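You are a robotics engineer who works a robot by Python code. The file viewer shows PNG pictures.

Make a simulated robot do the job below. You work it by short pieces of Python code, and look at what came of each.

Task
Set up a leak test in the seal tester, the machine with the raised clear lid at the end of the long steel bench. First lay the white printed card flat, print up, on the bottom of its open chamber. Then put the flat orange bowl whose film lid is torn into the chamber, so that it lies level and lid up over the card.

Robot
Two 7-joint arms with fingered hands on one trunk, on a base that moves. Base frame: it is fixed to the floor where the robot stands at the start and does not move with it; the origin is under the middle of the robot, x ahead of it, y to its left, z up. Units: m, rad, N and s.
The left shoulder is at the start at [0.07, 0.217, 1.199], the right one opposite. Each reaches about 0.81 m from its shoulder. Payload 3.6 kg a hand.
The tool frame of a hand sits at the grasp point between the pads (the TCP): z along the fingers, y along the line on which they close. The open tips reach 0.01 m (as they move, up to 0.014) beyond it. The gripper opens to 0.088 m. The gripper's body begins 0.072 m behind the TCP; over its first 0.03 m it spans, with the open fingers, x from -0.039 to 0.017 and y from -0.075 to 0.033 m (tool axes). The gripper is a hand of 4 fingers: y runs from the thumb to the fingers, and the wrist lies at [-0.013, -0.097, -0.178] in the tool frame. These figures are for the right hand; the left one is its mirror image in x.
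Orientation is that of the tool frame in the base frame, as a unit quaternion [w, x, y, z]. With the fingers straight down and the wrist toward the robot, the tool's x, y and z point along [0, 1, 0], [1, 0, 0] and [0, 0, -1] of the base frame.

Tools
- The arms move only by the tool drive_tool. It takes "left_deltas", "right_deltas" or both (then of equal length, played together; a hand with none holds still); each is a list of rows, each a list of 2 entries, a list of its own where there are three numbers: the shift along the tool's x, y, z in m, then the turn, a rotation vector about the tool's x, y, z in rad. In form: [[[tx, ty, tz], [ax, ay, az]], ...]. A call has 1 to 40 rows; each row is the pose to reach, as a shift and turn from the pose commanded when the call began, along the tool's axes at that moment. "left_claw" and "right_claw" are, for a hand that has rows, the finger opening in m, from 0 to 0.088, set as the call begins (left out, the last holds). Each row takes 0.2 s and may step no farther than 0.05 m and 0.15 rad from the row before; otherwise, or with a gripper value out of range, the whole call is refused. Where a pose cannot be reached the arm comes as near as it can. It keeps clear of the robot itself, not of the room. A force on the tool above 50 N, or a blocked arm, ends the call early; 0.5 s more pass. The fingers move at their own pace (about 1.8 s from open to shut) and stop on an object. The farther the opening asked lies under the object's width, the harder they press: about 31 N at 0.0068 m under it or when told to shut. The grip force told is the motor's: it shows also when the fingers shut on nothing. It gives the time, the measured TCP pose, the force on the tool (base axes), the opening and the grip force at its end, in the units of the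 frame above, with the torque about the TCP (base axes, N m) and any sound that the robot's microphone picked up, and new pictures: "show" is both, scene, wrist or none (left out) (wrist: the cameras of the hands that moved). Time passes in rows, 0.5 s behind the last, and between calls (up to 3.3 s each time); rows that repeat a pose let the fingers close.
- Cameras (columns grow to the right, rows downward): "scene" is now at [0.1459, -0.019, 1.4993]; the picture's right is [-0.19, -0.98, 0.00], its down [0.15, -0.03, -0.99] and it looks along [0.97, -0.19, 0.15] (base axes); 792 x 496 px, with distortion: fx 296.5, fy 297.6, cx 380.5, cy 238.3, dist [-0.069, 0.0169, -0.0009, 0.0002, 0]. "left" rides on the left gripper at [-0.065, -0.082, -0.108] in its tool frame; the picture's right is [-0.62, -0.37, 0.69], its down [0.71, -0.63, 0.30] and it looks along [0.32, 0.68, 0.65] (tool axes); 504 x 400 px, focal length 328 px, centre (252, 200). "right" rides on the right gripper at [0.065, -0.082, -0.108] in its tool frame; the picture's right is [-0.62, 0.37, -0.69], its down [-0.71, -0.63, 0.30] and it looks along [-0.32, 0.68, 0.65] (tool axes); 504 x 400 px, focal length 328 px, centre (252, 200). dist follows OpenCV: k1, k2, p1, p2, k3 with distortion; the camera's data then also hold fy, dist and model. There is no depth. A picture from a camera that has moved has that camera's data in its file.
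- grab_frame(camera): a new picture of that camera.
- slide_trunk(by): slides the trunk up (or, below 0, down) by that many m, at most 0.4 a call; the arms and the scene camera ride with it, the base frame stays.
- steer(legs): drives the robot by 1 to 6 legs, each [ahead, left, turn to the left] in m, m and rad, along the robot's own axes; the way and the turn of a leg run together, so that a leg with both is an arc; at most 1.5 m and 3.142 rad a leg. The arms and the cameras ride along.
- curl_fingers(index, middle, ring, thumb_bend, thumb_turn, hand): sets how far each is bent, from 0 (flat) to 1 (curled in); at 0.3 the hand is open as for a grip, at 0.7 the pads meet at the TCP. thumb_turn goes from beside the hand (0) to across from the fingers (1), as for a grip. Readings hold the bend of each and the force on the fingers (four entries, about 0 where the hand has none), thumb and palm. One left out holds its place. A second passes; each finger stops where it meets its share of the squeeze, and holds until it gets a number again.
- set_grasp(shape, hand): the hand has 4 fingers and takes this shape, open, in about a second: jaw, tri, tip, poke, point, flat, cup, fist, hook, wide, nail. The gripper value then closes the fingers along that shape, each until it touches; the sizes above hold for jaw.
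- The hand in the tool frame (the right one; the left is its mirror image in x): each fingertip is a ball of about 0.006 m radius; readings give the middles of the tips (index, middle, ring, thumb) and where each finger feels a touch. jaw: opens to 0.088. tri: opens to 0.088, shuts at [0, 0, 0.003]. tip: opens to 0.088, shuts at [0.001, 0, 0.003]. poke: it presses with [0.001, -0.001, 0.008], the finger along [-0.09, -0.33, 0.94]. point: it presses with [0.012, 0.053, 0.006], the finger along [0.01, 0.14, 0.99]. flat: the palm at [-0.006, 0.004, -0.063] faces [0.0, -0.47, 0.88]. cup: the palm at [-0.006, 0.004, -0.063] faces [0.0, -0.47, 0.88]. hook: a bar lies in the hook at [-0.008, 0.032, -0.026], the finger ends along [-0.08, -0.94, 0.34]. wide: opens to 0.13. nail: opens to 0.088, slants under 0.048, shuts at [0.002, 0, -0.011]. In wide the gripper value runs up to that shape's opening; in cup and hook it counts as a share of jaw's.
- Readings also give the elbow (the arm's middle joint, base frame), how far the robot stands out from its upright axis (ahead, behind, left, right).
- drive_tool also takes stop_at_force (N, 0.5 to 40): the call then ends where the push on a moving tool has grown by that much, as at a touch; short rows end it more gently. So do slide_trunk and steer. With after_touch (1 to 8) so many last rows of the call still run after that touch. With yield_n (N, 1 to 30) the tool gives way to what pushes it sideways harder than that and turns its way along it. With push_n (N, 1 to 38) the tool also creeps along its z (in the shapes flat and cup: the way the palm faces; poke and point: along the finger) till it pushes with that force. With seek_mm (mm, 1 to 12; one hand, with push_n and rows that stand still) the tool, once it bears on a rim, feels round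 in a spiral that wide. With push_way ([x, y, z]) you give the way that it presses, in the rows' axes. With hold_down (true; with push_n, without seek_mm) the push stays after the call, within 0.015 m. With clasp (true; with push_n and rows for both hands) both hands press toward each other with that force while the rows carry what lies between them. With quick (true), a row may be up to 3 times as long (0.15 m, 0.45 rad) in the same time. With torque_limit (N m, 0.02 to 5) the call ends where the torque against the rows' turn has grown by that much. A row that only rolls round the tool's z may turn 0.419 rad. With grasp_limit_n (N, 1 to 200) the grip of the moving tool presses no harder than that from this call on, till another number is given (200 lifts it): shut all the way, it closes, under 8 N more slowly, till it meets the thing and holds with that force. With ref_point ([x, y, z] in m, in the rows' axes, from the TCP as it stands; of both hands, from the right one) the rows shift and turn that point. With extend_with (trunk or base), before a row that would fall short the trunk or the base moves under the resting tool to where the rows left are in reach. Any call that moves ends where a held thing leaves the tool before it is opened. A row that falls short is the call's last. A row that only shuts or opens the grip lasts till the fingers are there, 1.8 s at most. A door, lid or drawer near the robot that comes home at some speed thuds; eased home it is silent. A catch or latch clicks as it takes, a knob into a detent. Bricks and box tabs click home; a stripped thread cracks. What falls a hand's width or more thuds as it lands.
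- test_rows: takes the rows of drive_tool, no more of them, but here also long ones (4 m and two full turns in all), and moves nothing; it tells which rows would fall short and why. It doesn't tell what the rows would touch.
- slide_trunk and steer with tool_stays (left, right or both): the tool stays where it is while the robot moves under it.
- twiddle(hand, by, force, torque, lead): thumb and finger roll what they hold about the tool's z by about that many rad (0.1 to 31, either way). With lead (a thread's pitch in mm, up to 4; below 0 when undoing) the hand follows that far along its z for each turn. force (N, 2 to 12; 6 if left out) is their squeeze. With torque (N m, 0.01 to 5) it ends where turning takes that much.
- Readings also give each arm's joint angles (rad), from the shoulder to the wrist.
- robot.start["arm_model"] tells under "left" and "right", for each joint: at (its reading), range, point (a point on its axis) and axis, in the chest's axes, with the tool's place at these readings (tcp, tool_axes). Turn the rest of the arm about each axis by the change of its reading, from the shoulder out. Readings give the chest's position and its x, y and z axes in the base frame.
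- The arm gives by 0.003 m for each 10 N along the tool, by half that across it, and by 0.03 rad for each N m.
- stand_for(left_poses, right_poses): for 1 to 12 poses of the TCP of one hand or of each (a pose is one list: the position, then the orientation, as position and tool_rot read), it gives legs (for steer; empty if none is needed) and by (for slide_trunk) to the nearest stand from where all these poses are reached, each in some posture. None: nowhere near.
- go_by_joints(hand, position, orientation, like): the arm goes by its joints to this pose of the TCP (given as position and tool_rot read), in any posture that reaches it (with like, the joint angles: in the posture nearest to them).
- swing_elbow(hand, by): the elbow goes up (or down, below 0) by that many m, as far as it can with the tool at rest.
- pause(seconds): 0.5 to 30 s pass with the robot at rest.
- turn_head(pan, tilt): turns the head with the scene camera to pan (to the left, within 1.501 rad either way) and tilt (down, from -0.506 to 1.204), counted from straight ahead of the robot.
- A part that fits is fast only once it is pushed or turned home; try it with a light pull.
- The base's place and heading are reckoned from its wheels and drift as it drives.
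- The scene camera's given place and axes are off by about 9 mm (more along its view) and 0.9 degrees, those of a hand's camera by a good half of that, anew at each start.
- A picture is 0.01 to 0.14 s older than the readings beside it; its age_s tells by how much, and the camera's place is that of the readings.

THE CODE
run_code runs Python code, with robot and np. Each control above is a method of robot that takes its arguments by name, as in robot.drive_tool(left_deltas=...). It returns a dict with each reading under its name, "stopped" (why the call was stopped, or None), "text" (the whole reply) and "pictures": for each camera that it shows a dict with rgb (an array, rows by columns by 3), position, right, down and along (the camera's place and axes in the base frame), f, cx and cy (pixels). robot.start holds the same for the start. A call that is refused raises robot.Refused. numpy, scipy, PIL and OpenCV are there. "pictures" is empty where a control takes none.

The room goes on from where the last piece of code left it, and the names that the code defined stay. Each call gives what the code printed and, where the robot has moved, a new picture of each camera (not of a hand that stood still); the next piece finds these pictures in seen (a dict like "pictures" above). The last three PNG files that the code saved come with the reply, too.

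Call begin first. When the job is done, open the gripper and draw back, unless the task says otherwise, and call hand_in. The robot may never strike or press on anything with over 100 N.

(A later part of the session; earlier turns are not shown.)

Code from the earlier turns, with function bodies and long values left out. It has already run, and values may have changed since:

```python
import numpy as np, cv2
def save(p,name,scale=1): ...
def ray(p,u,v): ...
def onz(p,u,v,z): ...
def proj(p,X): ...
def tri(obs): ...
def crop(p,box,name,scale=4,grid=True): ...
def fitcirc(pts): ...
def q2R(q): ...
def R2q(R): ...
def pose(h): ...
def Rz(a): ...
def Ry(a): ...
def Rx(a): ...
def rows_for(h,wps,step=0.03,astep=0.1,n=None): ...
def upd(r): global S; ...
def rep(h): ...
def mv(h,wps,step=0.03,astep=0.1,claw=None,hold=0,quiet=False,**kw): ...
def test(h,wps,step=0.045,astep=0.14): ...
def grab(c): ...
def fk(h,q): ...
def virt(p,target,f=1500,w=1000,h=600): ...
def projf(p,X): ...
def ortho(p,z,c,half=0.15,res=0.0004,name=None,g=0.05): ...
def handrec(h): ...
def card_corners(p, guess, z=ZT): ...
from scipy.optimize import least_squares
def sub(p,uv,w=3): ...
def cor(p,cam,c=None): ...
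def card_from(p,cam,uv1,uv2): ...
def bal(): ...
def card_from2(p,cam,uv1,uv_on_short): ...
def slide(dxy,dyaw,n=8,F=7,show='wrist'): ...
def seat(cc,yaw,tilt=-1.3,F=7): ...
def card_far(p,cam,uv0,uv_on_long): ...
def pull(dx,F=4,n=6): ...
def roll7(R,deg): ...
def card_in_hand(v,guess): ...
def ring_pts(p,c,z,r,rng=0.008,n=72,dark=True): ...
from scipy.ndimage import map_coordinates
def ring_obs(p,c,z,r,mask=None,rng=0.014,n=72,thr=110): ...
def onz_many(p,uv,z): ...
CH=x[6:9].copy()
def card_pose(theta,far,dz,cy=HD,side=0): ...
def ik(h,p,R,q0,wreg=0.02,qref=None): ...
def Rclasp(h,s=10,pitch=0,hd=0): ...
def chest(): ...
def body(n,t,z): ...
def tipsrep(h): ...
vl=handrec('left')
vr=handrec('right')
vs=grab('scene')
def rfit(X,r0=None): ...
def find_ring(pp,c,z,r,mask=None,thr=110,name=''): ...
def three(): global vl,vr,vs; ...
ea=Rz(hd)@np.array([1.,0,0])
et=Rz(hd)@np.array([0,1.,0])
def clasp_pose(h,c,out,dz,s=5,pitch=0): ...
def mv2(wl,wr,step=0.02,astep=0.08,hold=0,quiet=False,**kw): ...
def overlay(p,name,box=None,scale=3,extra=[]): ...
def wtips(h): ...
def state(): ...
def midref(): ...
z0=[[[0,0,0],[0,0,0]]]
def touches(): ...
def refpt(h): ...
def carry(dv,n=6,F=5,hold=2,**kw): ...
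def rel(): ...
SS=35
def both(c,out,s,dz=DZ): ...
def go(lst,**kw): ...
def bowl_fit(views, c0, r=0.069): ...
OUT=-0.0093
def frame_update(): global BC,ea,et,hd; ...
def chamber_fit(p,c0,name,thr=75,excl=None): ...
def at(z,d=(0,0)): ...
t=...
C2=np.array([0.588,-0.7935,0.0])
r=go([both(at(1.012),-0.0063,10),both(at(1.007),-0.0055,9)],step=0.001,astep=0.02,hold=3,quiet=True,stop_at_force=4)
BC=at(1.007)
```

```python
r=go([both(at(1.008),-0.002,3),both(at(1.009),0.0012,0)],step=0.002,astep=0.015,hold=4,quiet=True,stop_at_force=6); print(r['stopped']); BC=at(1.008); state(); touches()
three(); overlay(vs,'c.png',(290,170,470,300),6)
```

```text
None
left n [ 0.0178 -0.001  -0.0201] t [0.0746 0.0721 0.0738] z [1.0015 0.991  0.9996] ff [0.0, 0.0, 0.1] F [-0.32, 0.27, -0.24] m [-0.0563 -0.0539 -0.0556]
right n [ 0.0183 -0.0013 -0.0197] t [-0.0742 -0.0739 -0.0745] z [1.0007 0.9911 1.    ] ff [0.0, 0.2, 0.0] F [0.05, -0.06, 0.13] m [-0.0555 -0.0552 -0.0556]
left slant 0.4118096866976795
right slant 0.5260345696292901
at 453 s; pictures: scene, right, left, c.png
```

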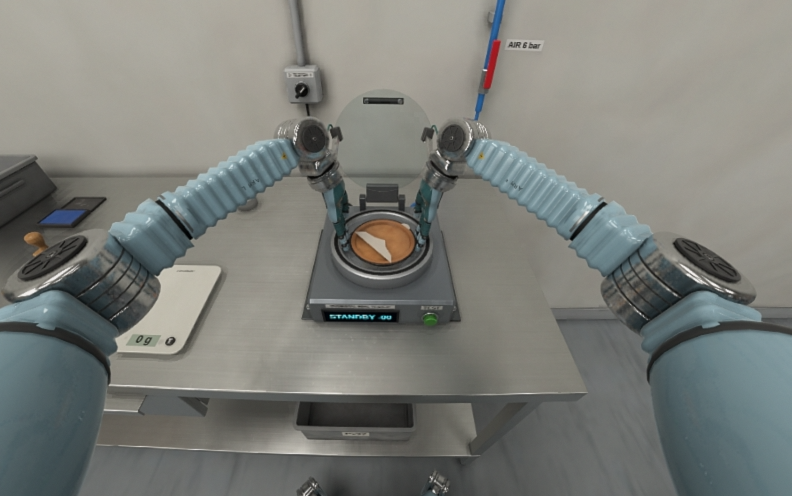

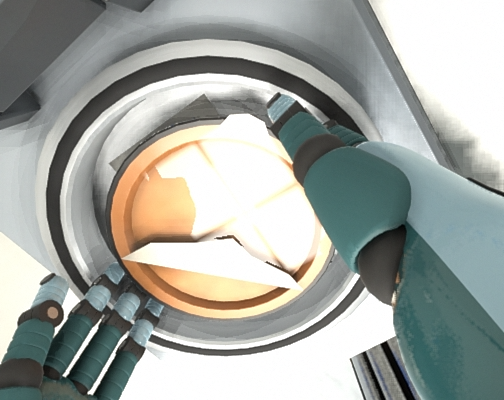

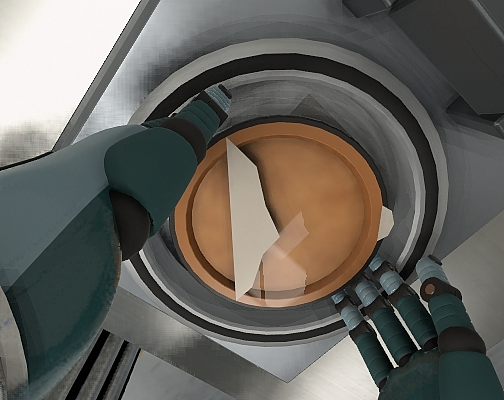

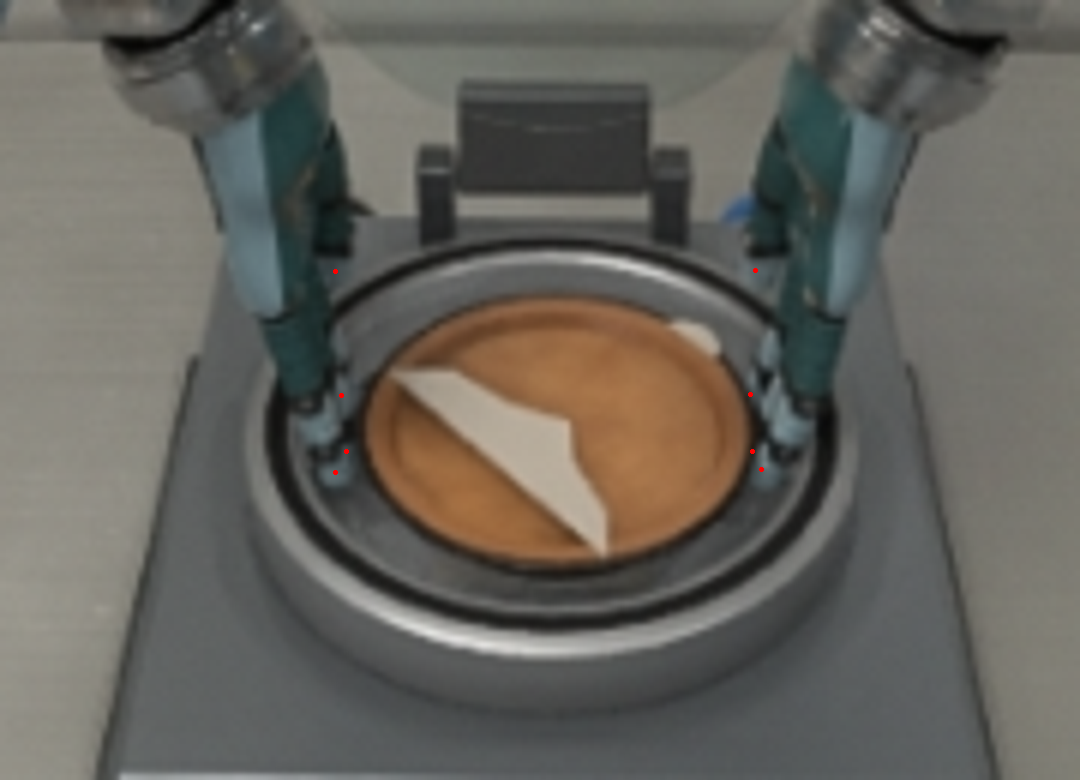

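```python
r=go([both(at(1.015),0.0032,0),both(at(1.023),0.0052,0),both(at(1.036),0.009,0)],step=0.0015,hold=1,quiet=True,stop_at_force=4); print(r['stopped']); state()
r=go([both(at(1.075),0.025,3)],step=0.008,hold=3,quiet=True); print(r['stopped'])
three(); xb=bowl_fit([vl,vr,vs],at(1.006))
cl=chamber_fit(vl,C2,'L'); cr=chamber_fit(vr,C2,'R',thr=100); csn=chamber_fit(vs,C2,'S')
save(vl,'a.png',2); save(vr,'b.png',2); crop(vs,(290,170,470,330),'c.png',5,grid=False)
```

```text
None
left n [ 0.021   0.002  -0.0172] t [0.0845 0.0807 0.0839] z [1.0287 1.0201 1.0285] ff [0.1, 0.0, 0.0] F [-0.2, 0.4, 0.1] m [-0.0562 -0.0524 -0.0556]
right n [ 0.0199  0.0003 -0.0181] t [-0.0837 -0.0863 -0.0837] z [1.0284 1.0189 1.0274] ff [0.0, 0.0, 0.1] F [0.1, -1.2, 0.7] m [-0.0555 -0.058  -0.0556]
None
    50 [ 0.5875 -0.7969  0.0692] 0.00018
    29 [ 0.5912 -0.7983  0.0656] 0.00055
    51 [ 0.5866 -0.7973  0.0706] 0.00037
bowl [ 0.5877 -0.7975  1.0037] tilt n,t deg [-2.7239  0.8258] 0.000730363109052945
L 96 of 110 [ 0.5889 -0.7938] angles [-177. -165. -153. -141. -129. -117. -105.  -93.  -81.  -69.  -57.  -45.
  -33.  -21.   -9.    3.   15.   27.   39.   51.   63.  132.  159.  171.]
R 96 of 101 [ 0.5865 -0.7901] angles [-177. -165. -153. -141.  -57.  -45.  -33.  -21.   -9.    3.   15.   27.
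   39.   51.   63.   75.   87.   99.  111.  123.  135.  147.  159.  171.]
S 110 of 114 [ 0.5865 -0.795 ] angles [-177. -165. -153. -141. -129. -117. -105.  -93.  -81.  -69.  -57.  -45.
  -33.   -0.   12.   33.   45.   57.   69.   81.   93.  105.  117.  129.
  141.  153.  165.  177.]
at 460 s; pictures: scene, right, left, a.png, b.png, c.png
```

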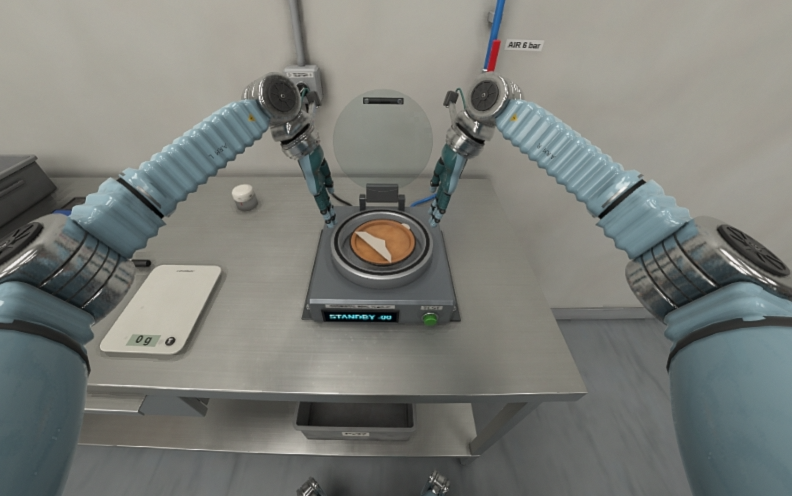

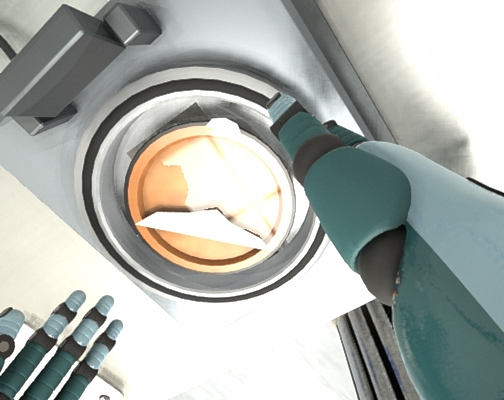

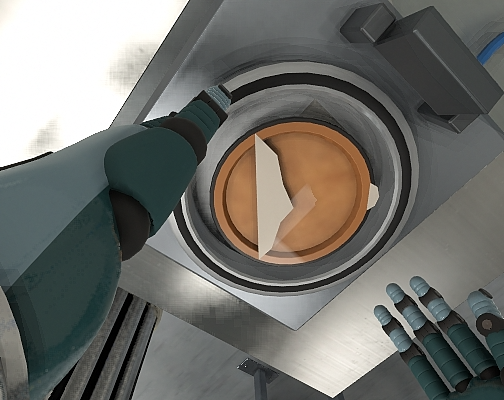

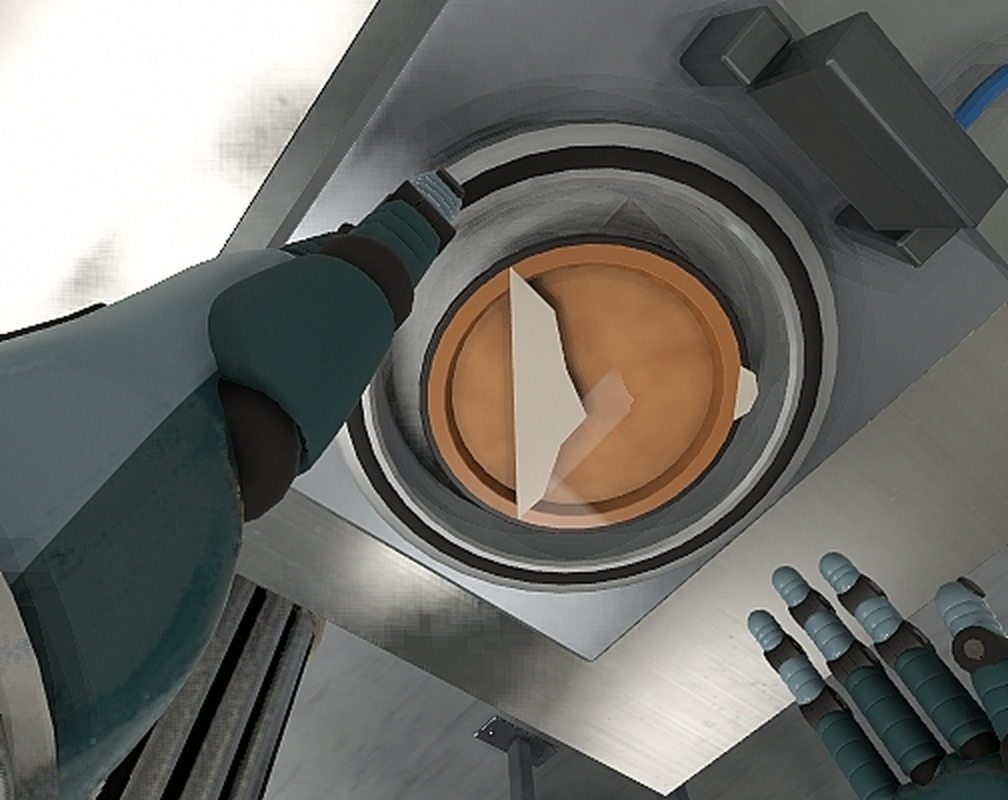

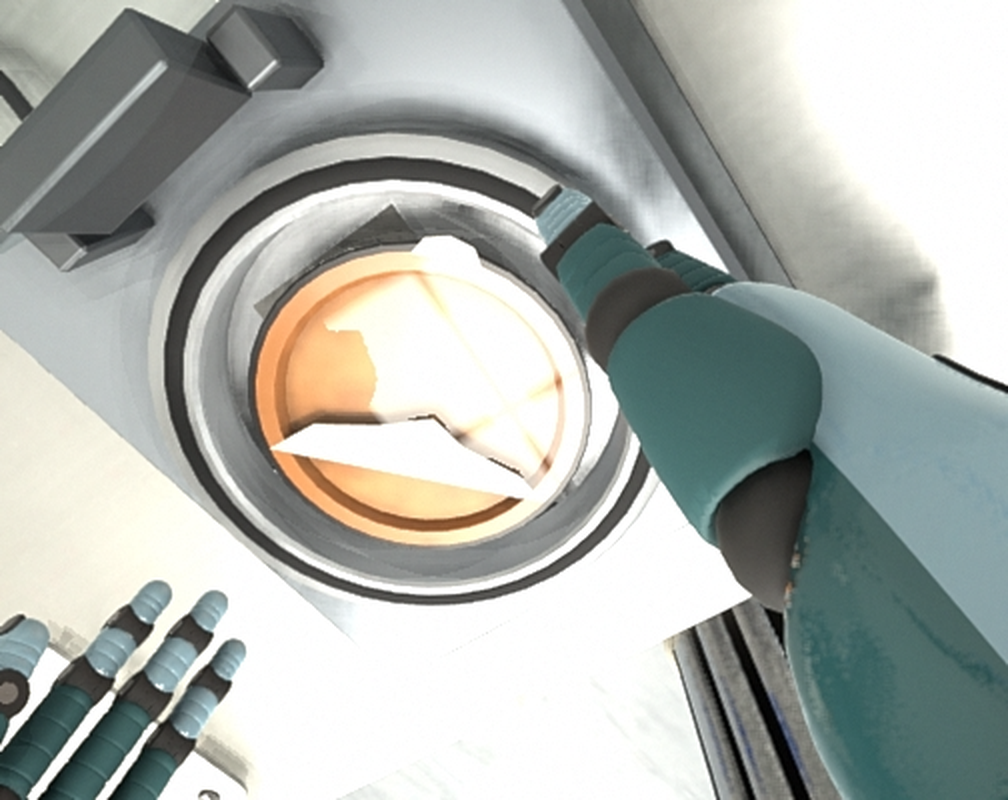

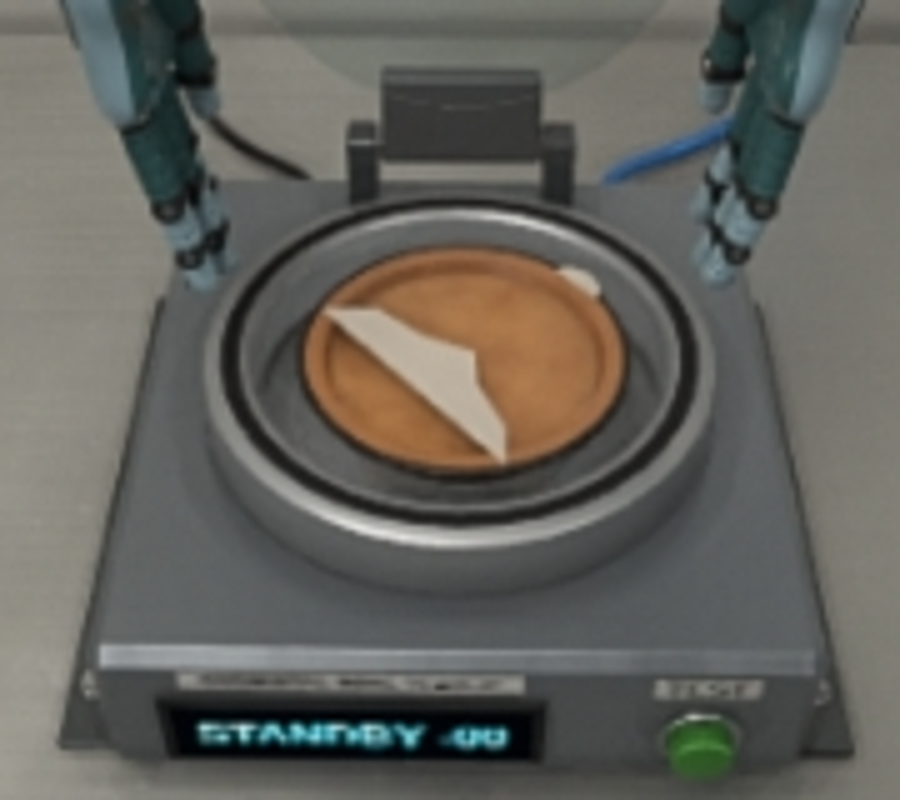

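```python
def orange_edge(p,c,z,r=0.0665,rng=0.006):
    im=p['rgb'].astype(np.float32); g=cv2.GaussianBlur(im[...,0]-im[...,2],(0,0),0.6); out=[]
    for a in np.linspace(0,2*np.pi,120,endpoint=False):
        rr=np.arange(r-rng,r+rng,0.0002); uv=projf(p,np.c_[c[0]+rr*np.cos(a),c[1]+rr*np.sin(a),np.full(len(rr),z)])
        v=map_coordinates(g,[uv[:,1],uv[:,0]],order=1)
        if v[:10].mean()<50 or v[-8:].mean()>25: continue
        out.append(uv[np.argmin(np.gradient(v))])
    return np.array(out)
c=np.array([0.5877,-0.7965,1.006]); V=[vl,vr,vs]; O=[orange_edge(p,c,c[2]) for p in V]; print([len(o) for o in O])
def f(x):
    n=np.array([x[0],x[1],1.]); out=[]
    for i,(p,o) in enumerate(zip(V,O)):
        cc=np.r_[x[4+2*i:6+2*i],x[2]]; o0=np.array(p['position']); D=onz_many(p,o,c[2])-o0; X=o0+D*(((cc-o0)@n)/(D@n))[:,None]
        out+=list(np.linalg.norm(X-cc,axis=1)-x[3])
    return np.r_[out,(x[2]-1.006)*3]
s=least_squares(f,np.r_[0,0,1.006,0.0665,np.tile(c[:2],3)],loss='cauchy',f_scale=0.0004); print('tilt deg',np.degrees(s.x[:2]),s.x[2:],np.median(np.abs(s.fun)))
print('flap ends',tri([(vl,255,133.5),(vr,135,223.5)]),tri([(vl,259,259),(vr,267.5,249)]))
print('card corner',onz(vl,315.5,98.5,0.982),onz(vr,195.5,102,0.982))
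w=[both(at(1.11,(-0.06,0)),0.07,8),both(at(1.12,(-0.17,0)),0.15,10)]
t=go(w,test=True)
if 'every row is in reach' in t: go(w,step=0.02,hold=2)
r=upd(robot.turn_head(pan=0.75,tilt=0.65)); save(r['pictures']['scene'],'a.png',2)
r=upd(robot.turn_head(pan=0.0,tilt=0.7)); crop(r['pictures']['scene'],(250,30,540,350),'b.png',3,grid=False)
```

```text
[113, 34, 116]
tilt deg [-0.2284 -0.1478] [ 1.006   0.0674  0.5871 -0.797   0.5853 -0.7914  0.5867 -0.7968] 0.00021241180397069126
flap ends (array([ 0.6225, -0.7392,  1.0125]), [0.0014, 0.0014]) (array([ 0.5254, -0.7986,  1.0141]), [0.0, 0.0])
card corner [ 0.6665 -0.7742  0.982 ] [ 0.6468 -0.8426  0.982 ]
every row is in reach
left fingertips at the last pose, as now bent (base frame): [[0.473, -0.55, 1.114], [0.454, -0.553, 1.106], [0.436, -0.544, 1.113], [0.498, -0.546, 1.152]]
right fingertips at the last pose, as now bent (base frame): [[0.405, -0.995, 1.111], [0.387, -0.989, 1.102], [0.369, -0.988, 1.11], [0.428, -1.005, 1.149]]
left t 463.2 stop None p [ 0.4559 -0.5913  1.1843] z [-0.1412 -0.9381 -0.3163] y [ 0.0458  0.313  -0.9487] F [0.5, 0.0, 0.4] gap 0.0002 grip 0.2 q [1.33, 1.255, -0.997, 1.941, -1.056, 1.52, -0.822] elb [0.237, -0.252, 1.2204]
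right t 463.2 stop None p [ 0.4005 -0.9486  1.1824] z [ 0.1458  0.9406 -0.3067] y [-0.0443 -0.3034 -0.9518] F [-0.6, 0.4, -0.2] gap 0.0 grip 0.0 q [1.306, 1.306, -0.984, 1.911, -1.028, 1.534, -0.902] elb [0.0812, -1.1855, 1.2195]
at 466 s; pictures: scene, right, left, a.png, b.png
```

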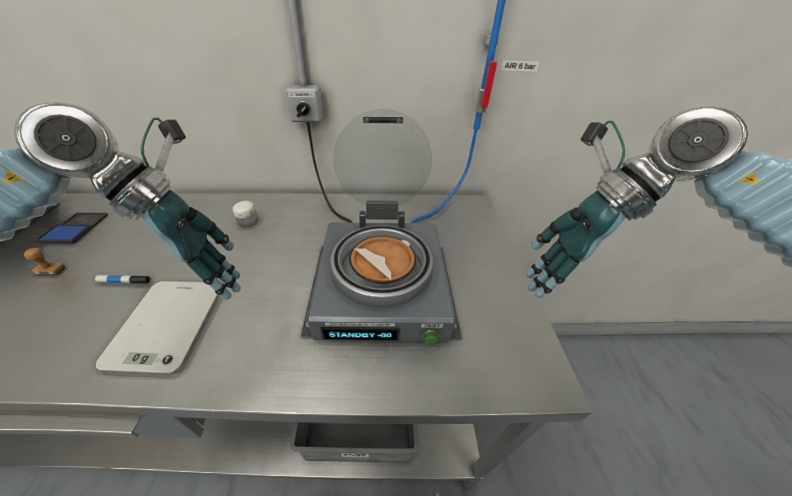

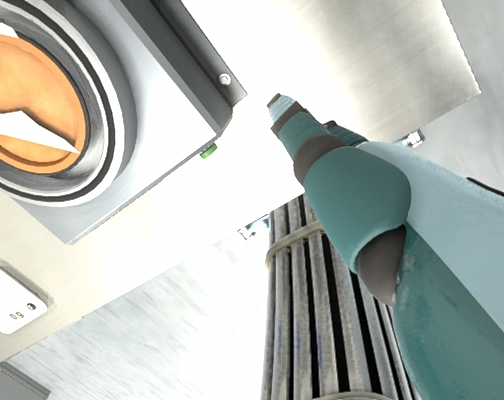

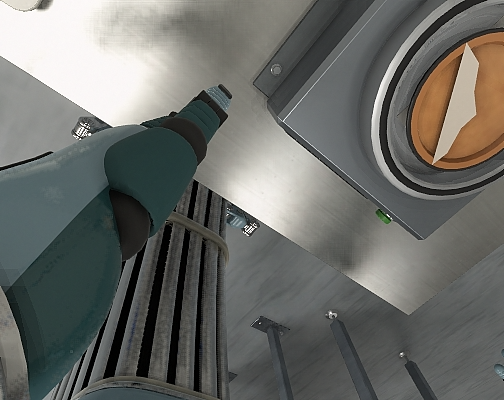

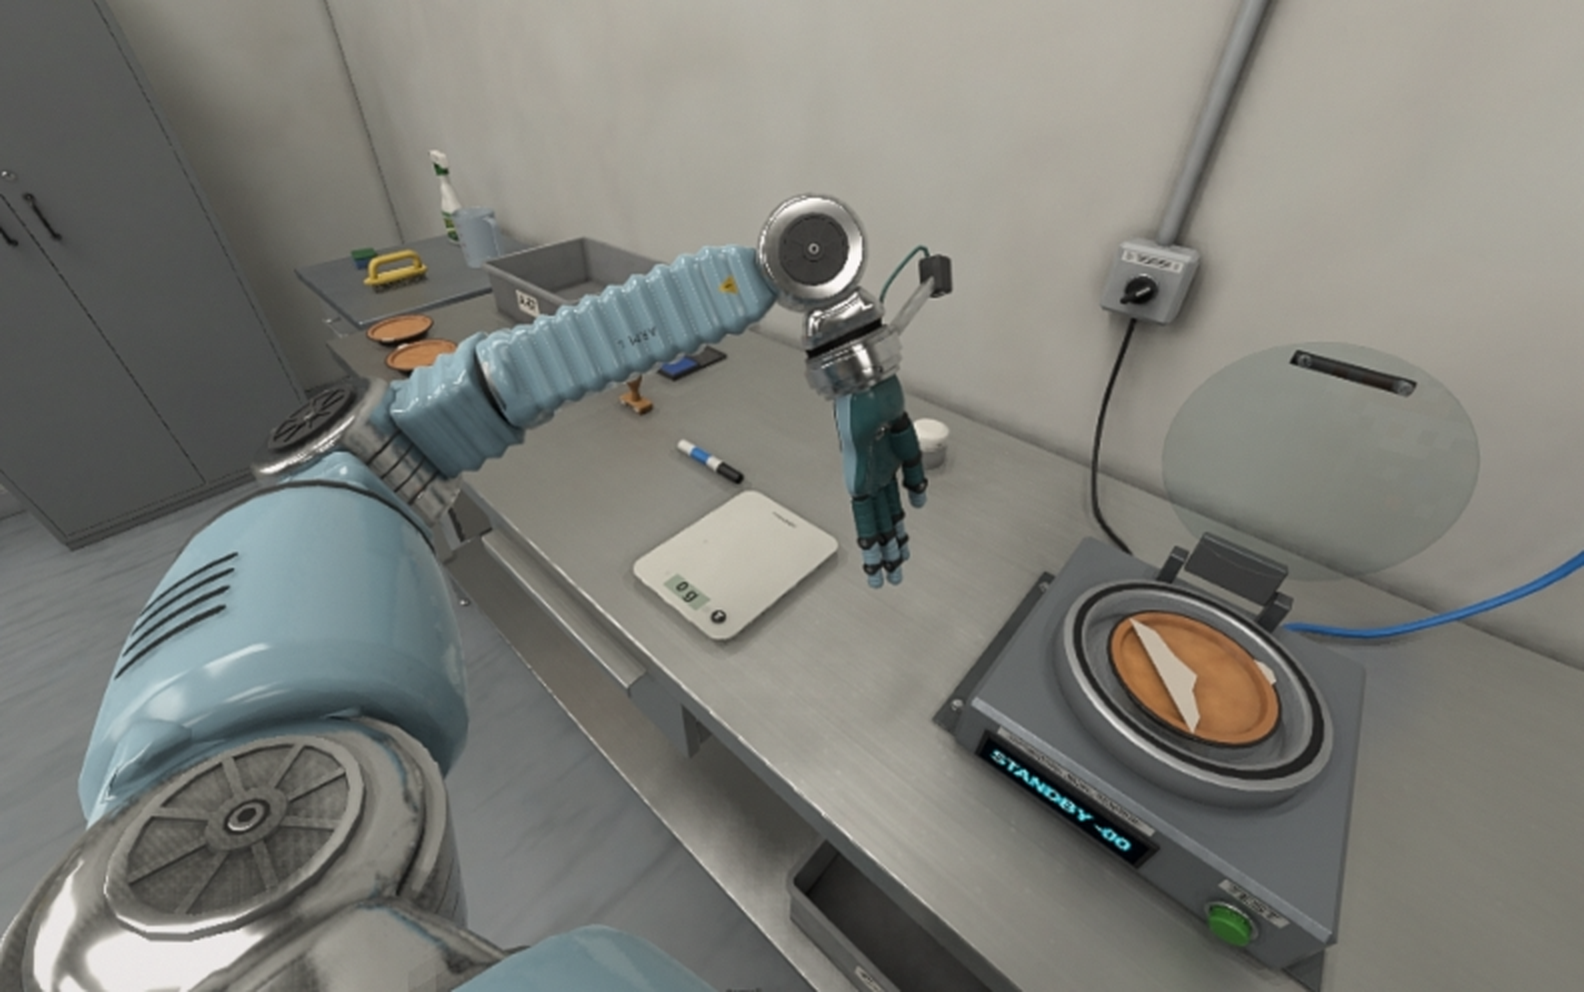

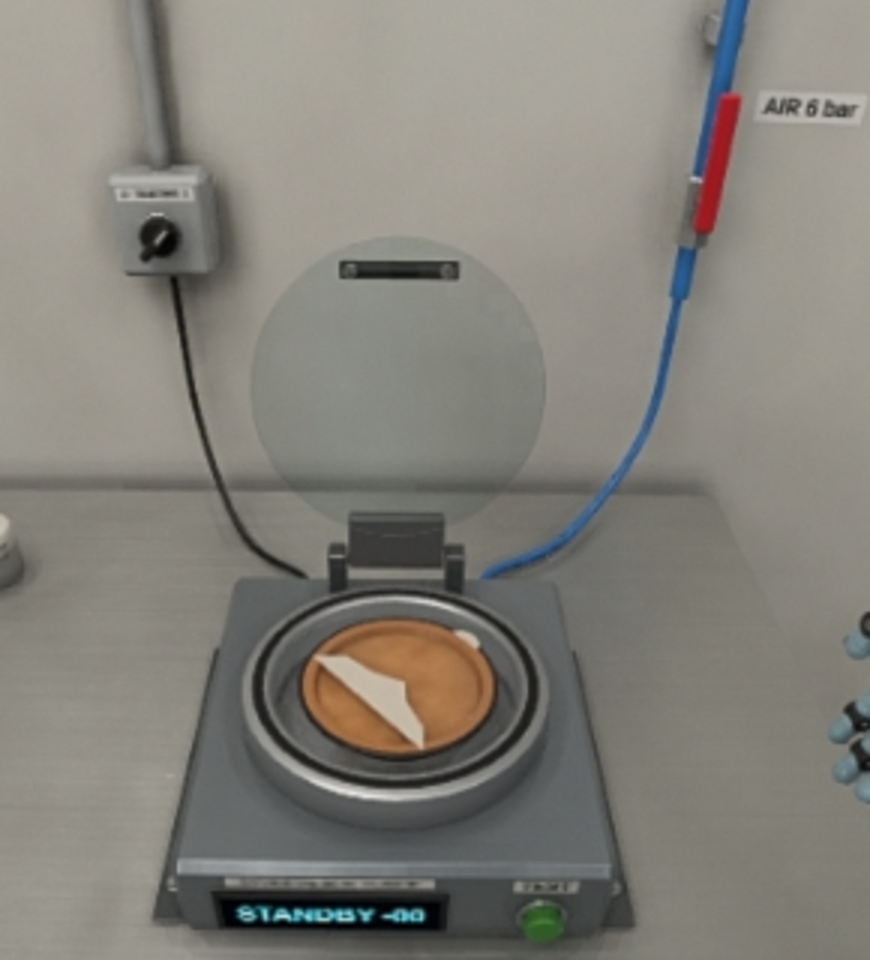

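```python
for h in ('left','right'): upd(robot.set_grasp(shape='jaw',hand=h))
r=upd(robot.drive_tool(left_deltas=z0*4,right_deltas=z0*4,left_claw=0.088,right_claw=0.088)); rep('left'); rep('right')
upd(robot.pause(seconds=2)); vs=cor(grab('scene'),'scene'); find_ring(vs,c,1.006,0.069,name='bowl')
```

```text
left t 469.2 stop None p [ 0.4563 -0.5916  1.1854] z [-0.1412 -0.9381 -0.3163] y [ 0.0458  0.313  -0.9487] F [0.1, 0.0, 0.6] gap 0.0858 grip 0.0 q [1.33, 1.255, -0.997, 1.941, -1.056, 1.518, -0.82] elb [0.237, -0.252, 1.2204]
right t 469.2 stop None p [ 0.4027 -0.9493  1.1816] z [ 0.1458  0.9406 -0.3067] y [-0.0443 -0.3034 -0.9518] F [0.2, -0.2, 0.5] gap 0.087 grip 0.1 q [1.306, 1.306, -0.984, 1.911, -1.03, 1.534, -0.904] elb [0.0834, -1.1857, 1.2221]
bowl 49 [ 0.5868 -0.7973  0.0706] 0.0003
at 471 s; pictures: scene, right, left
```

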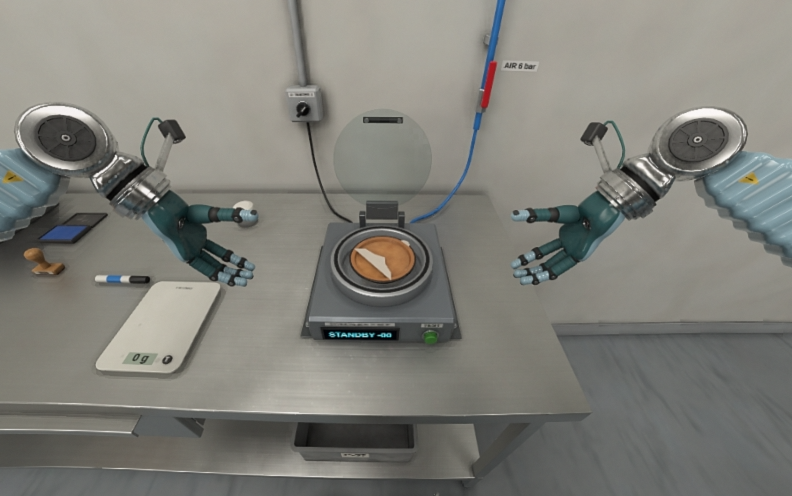

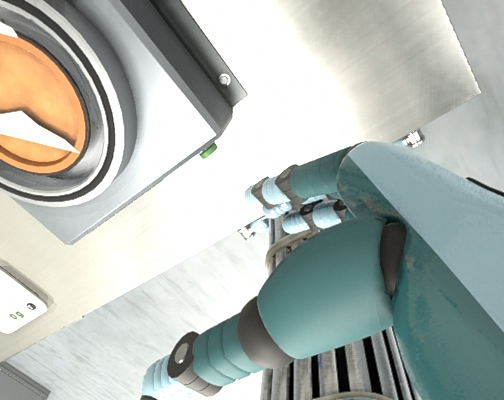

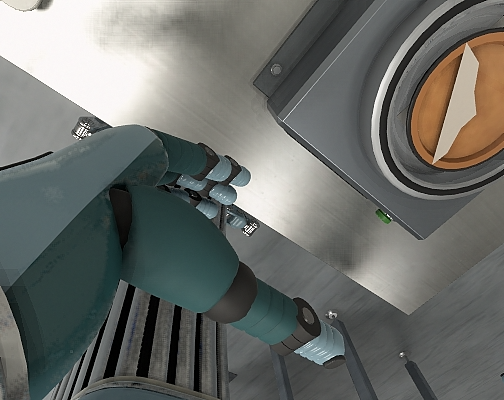

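Request:
hand_in()

```text
Handed in.
```

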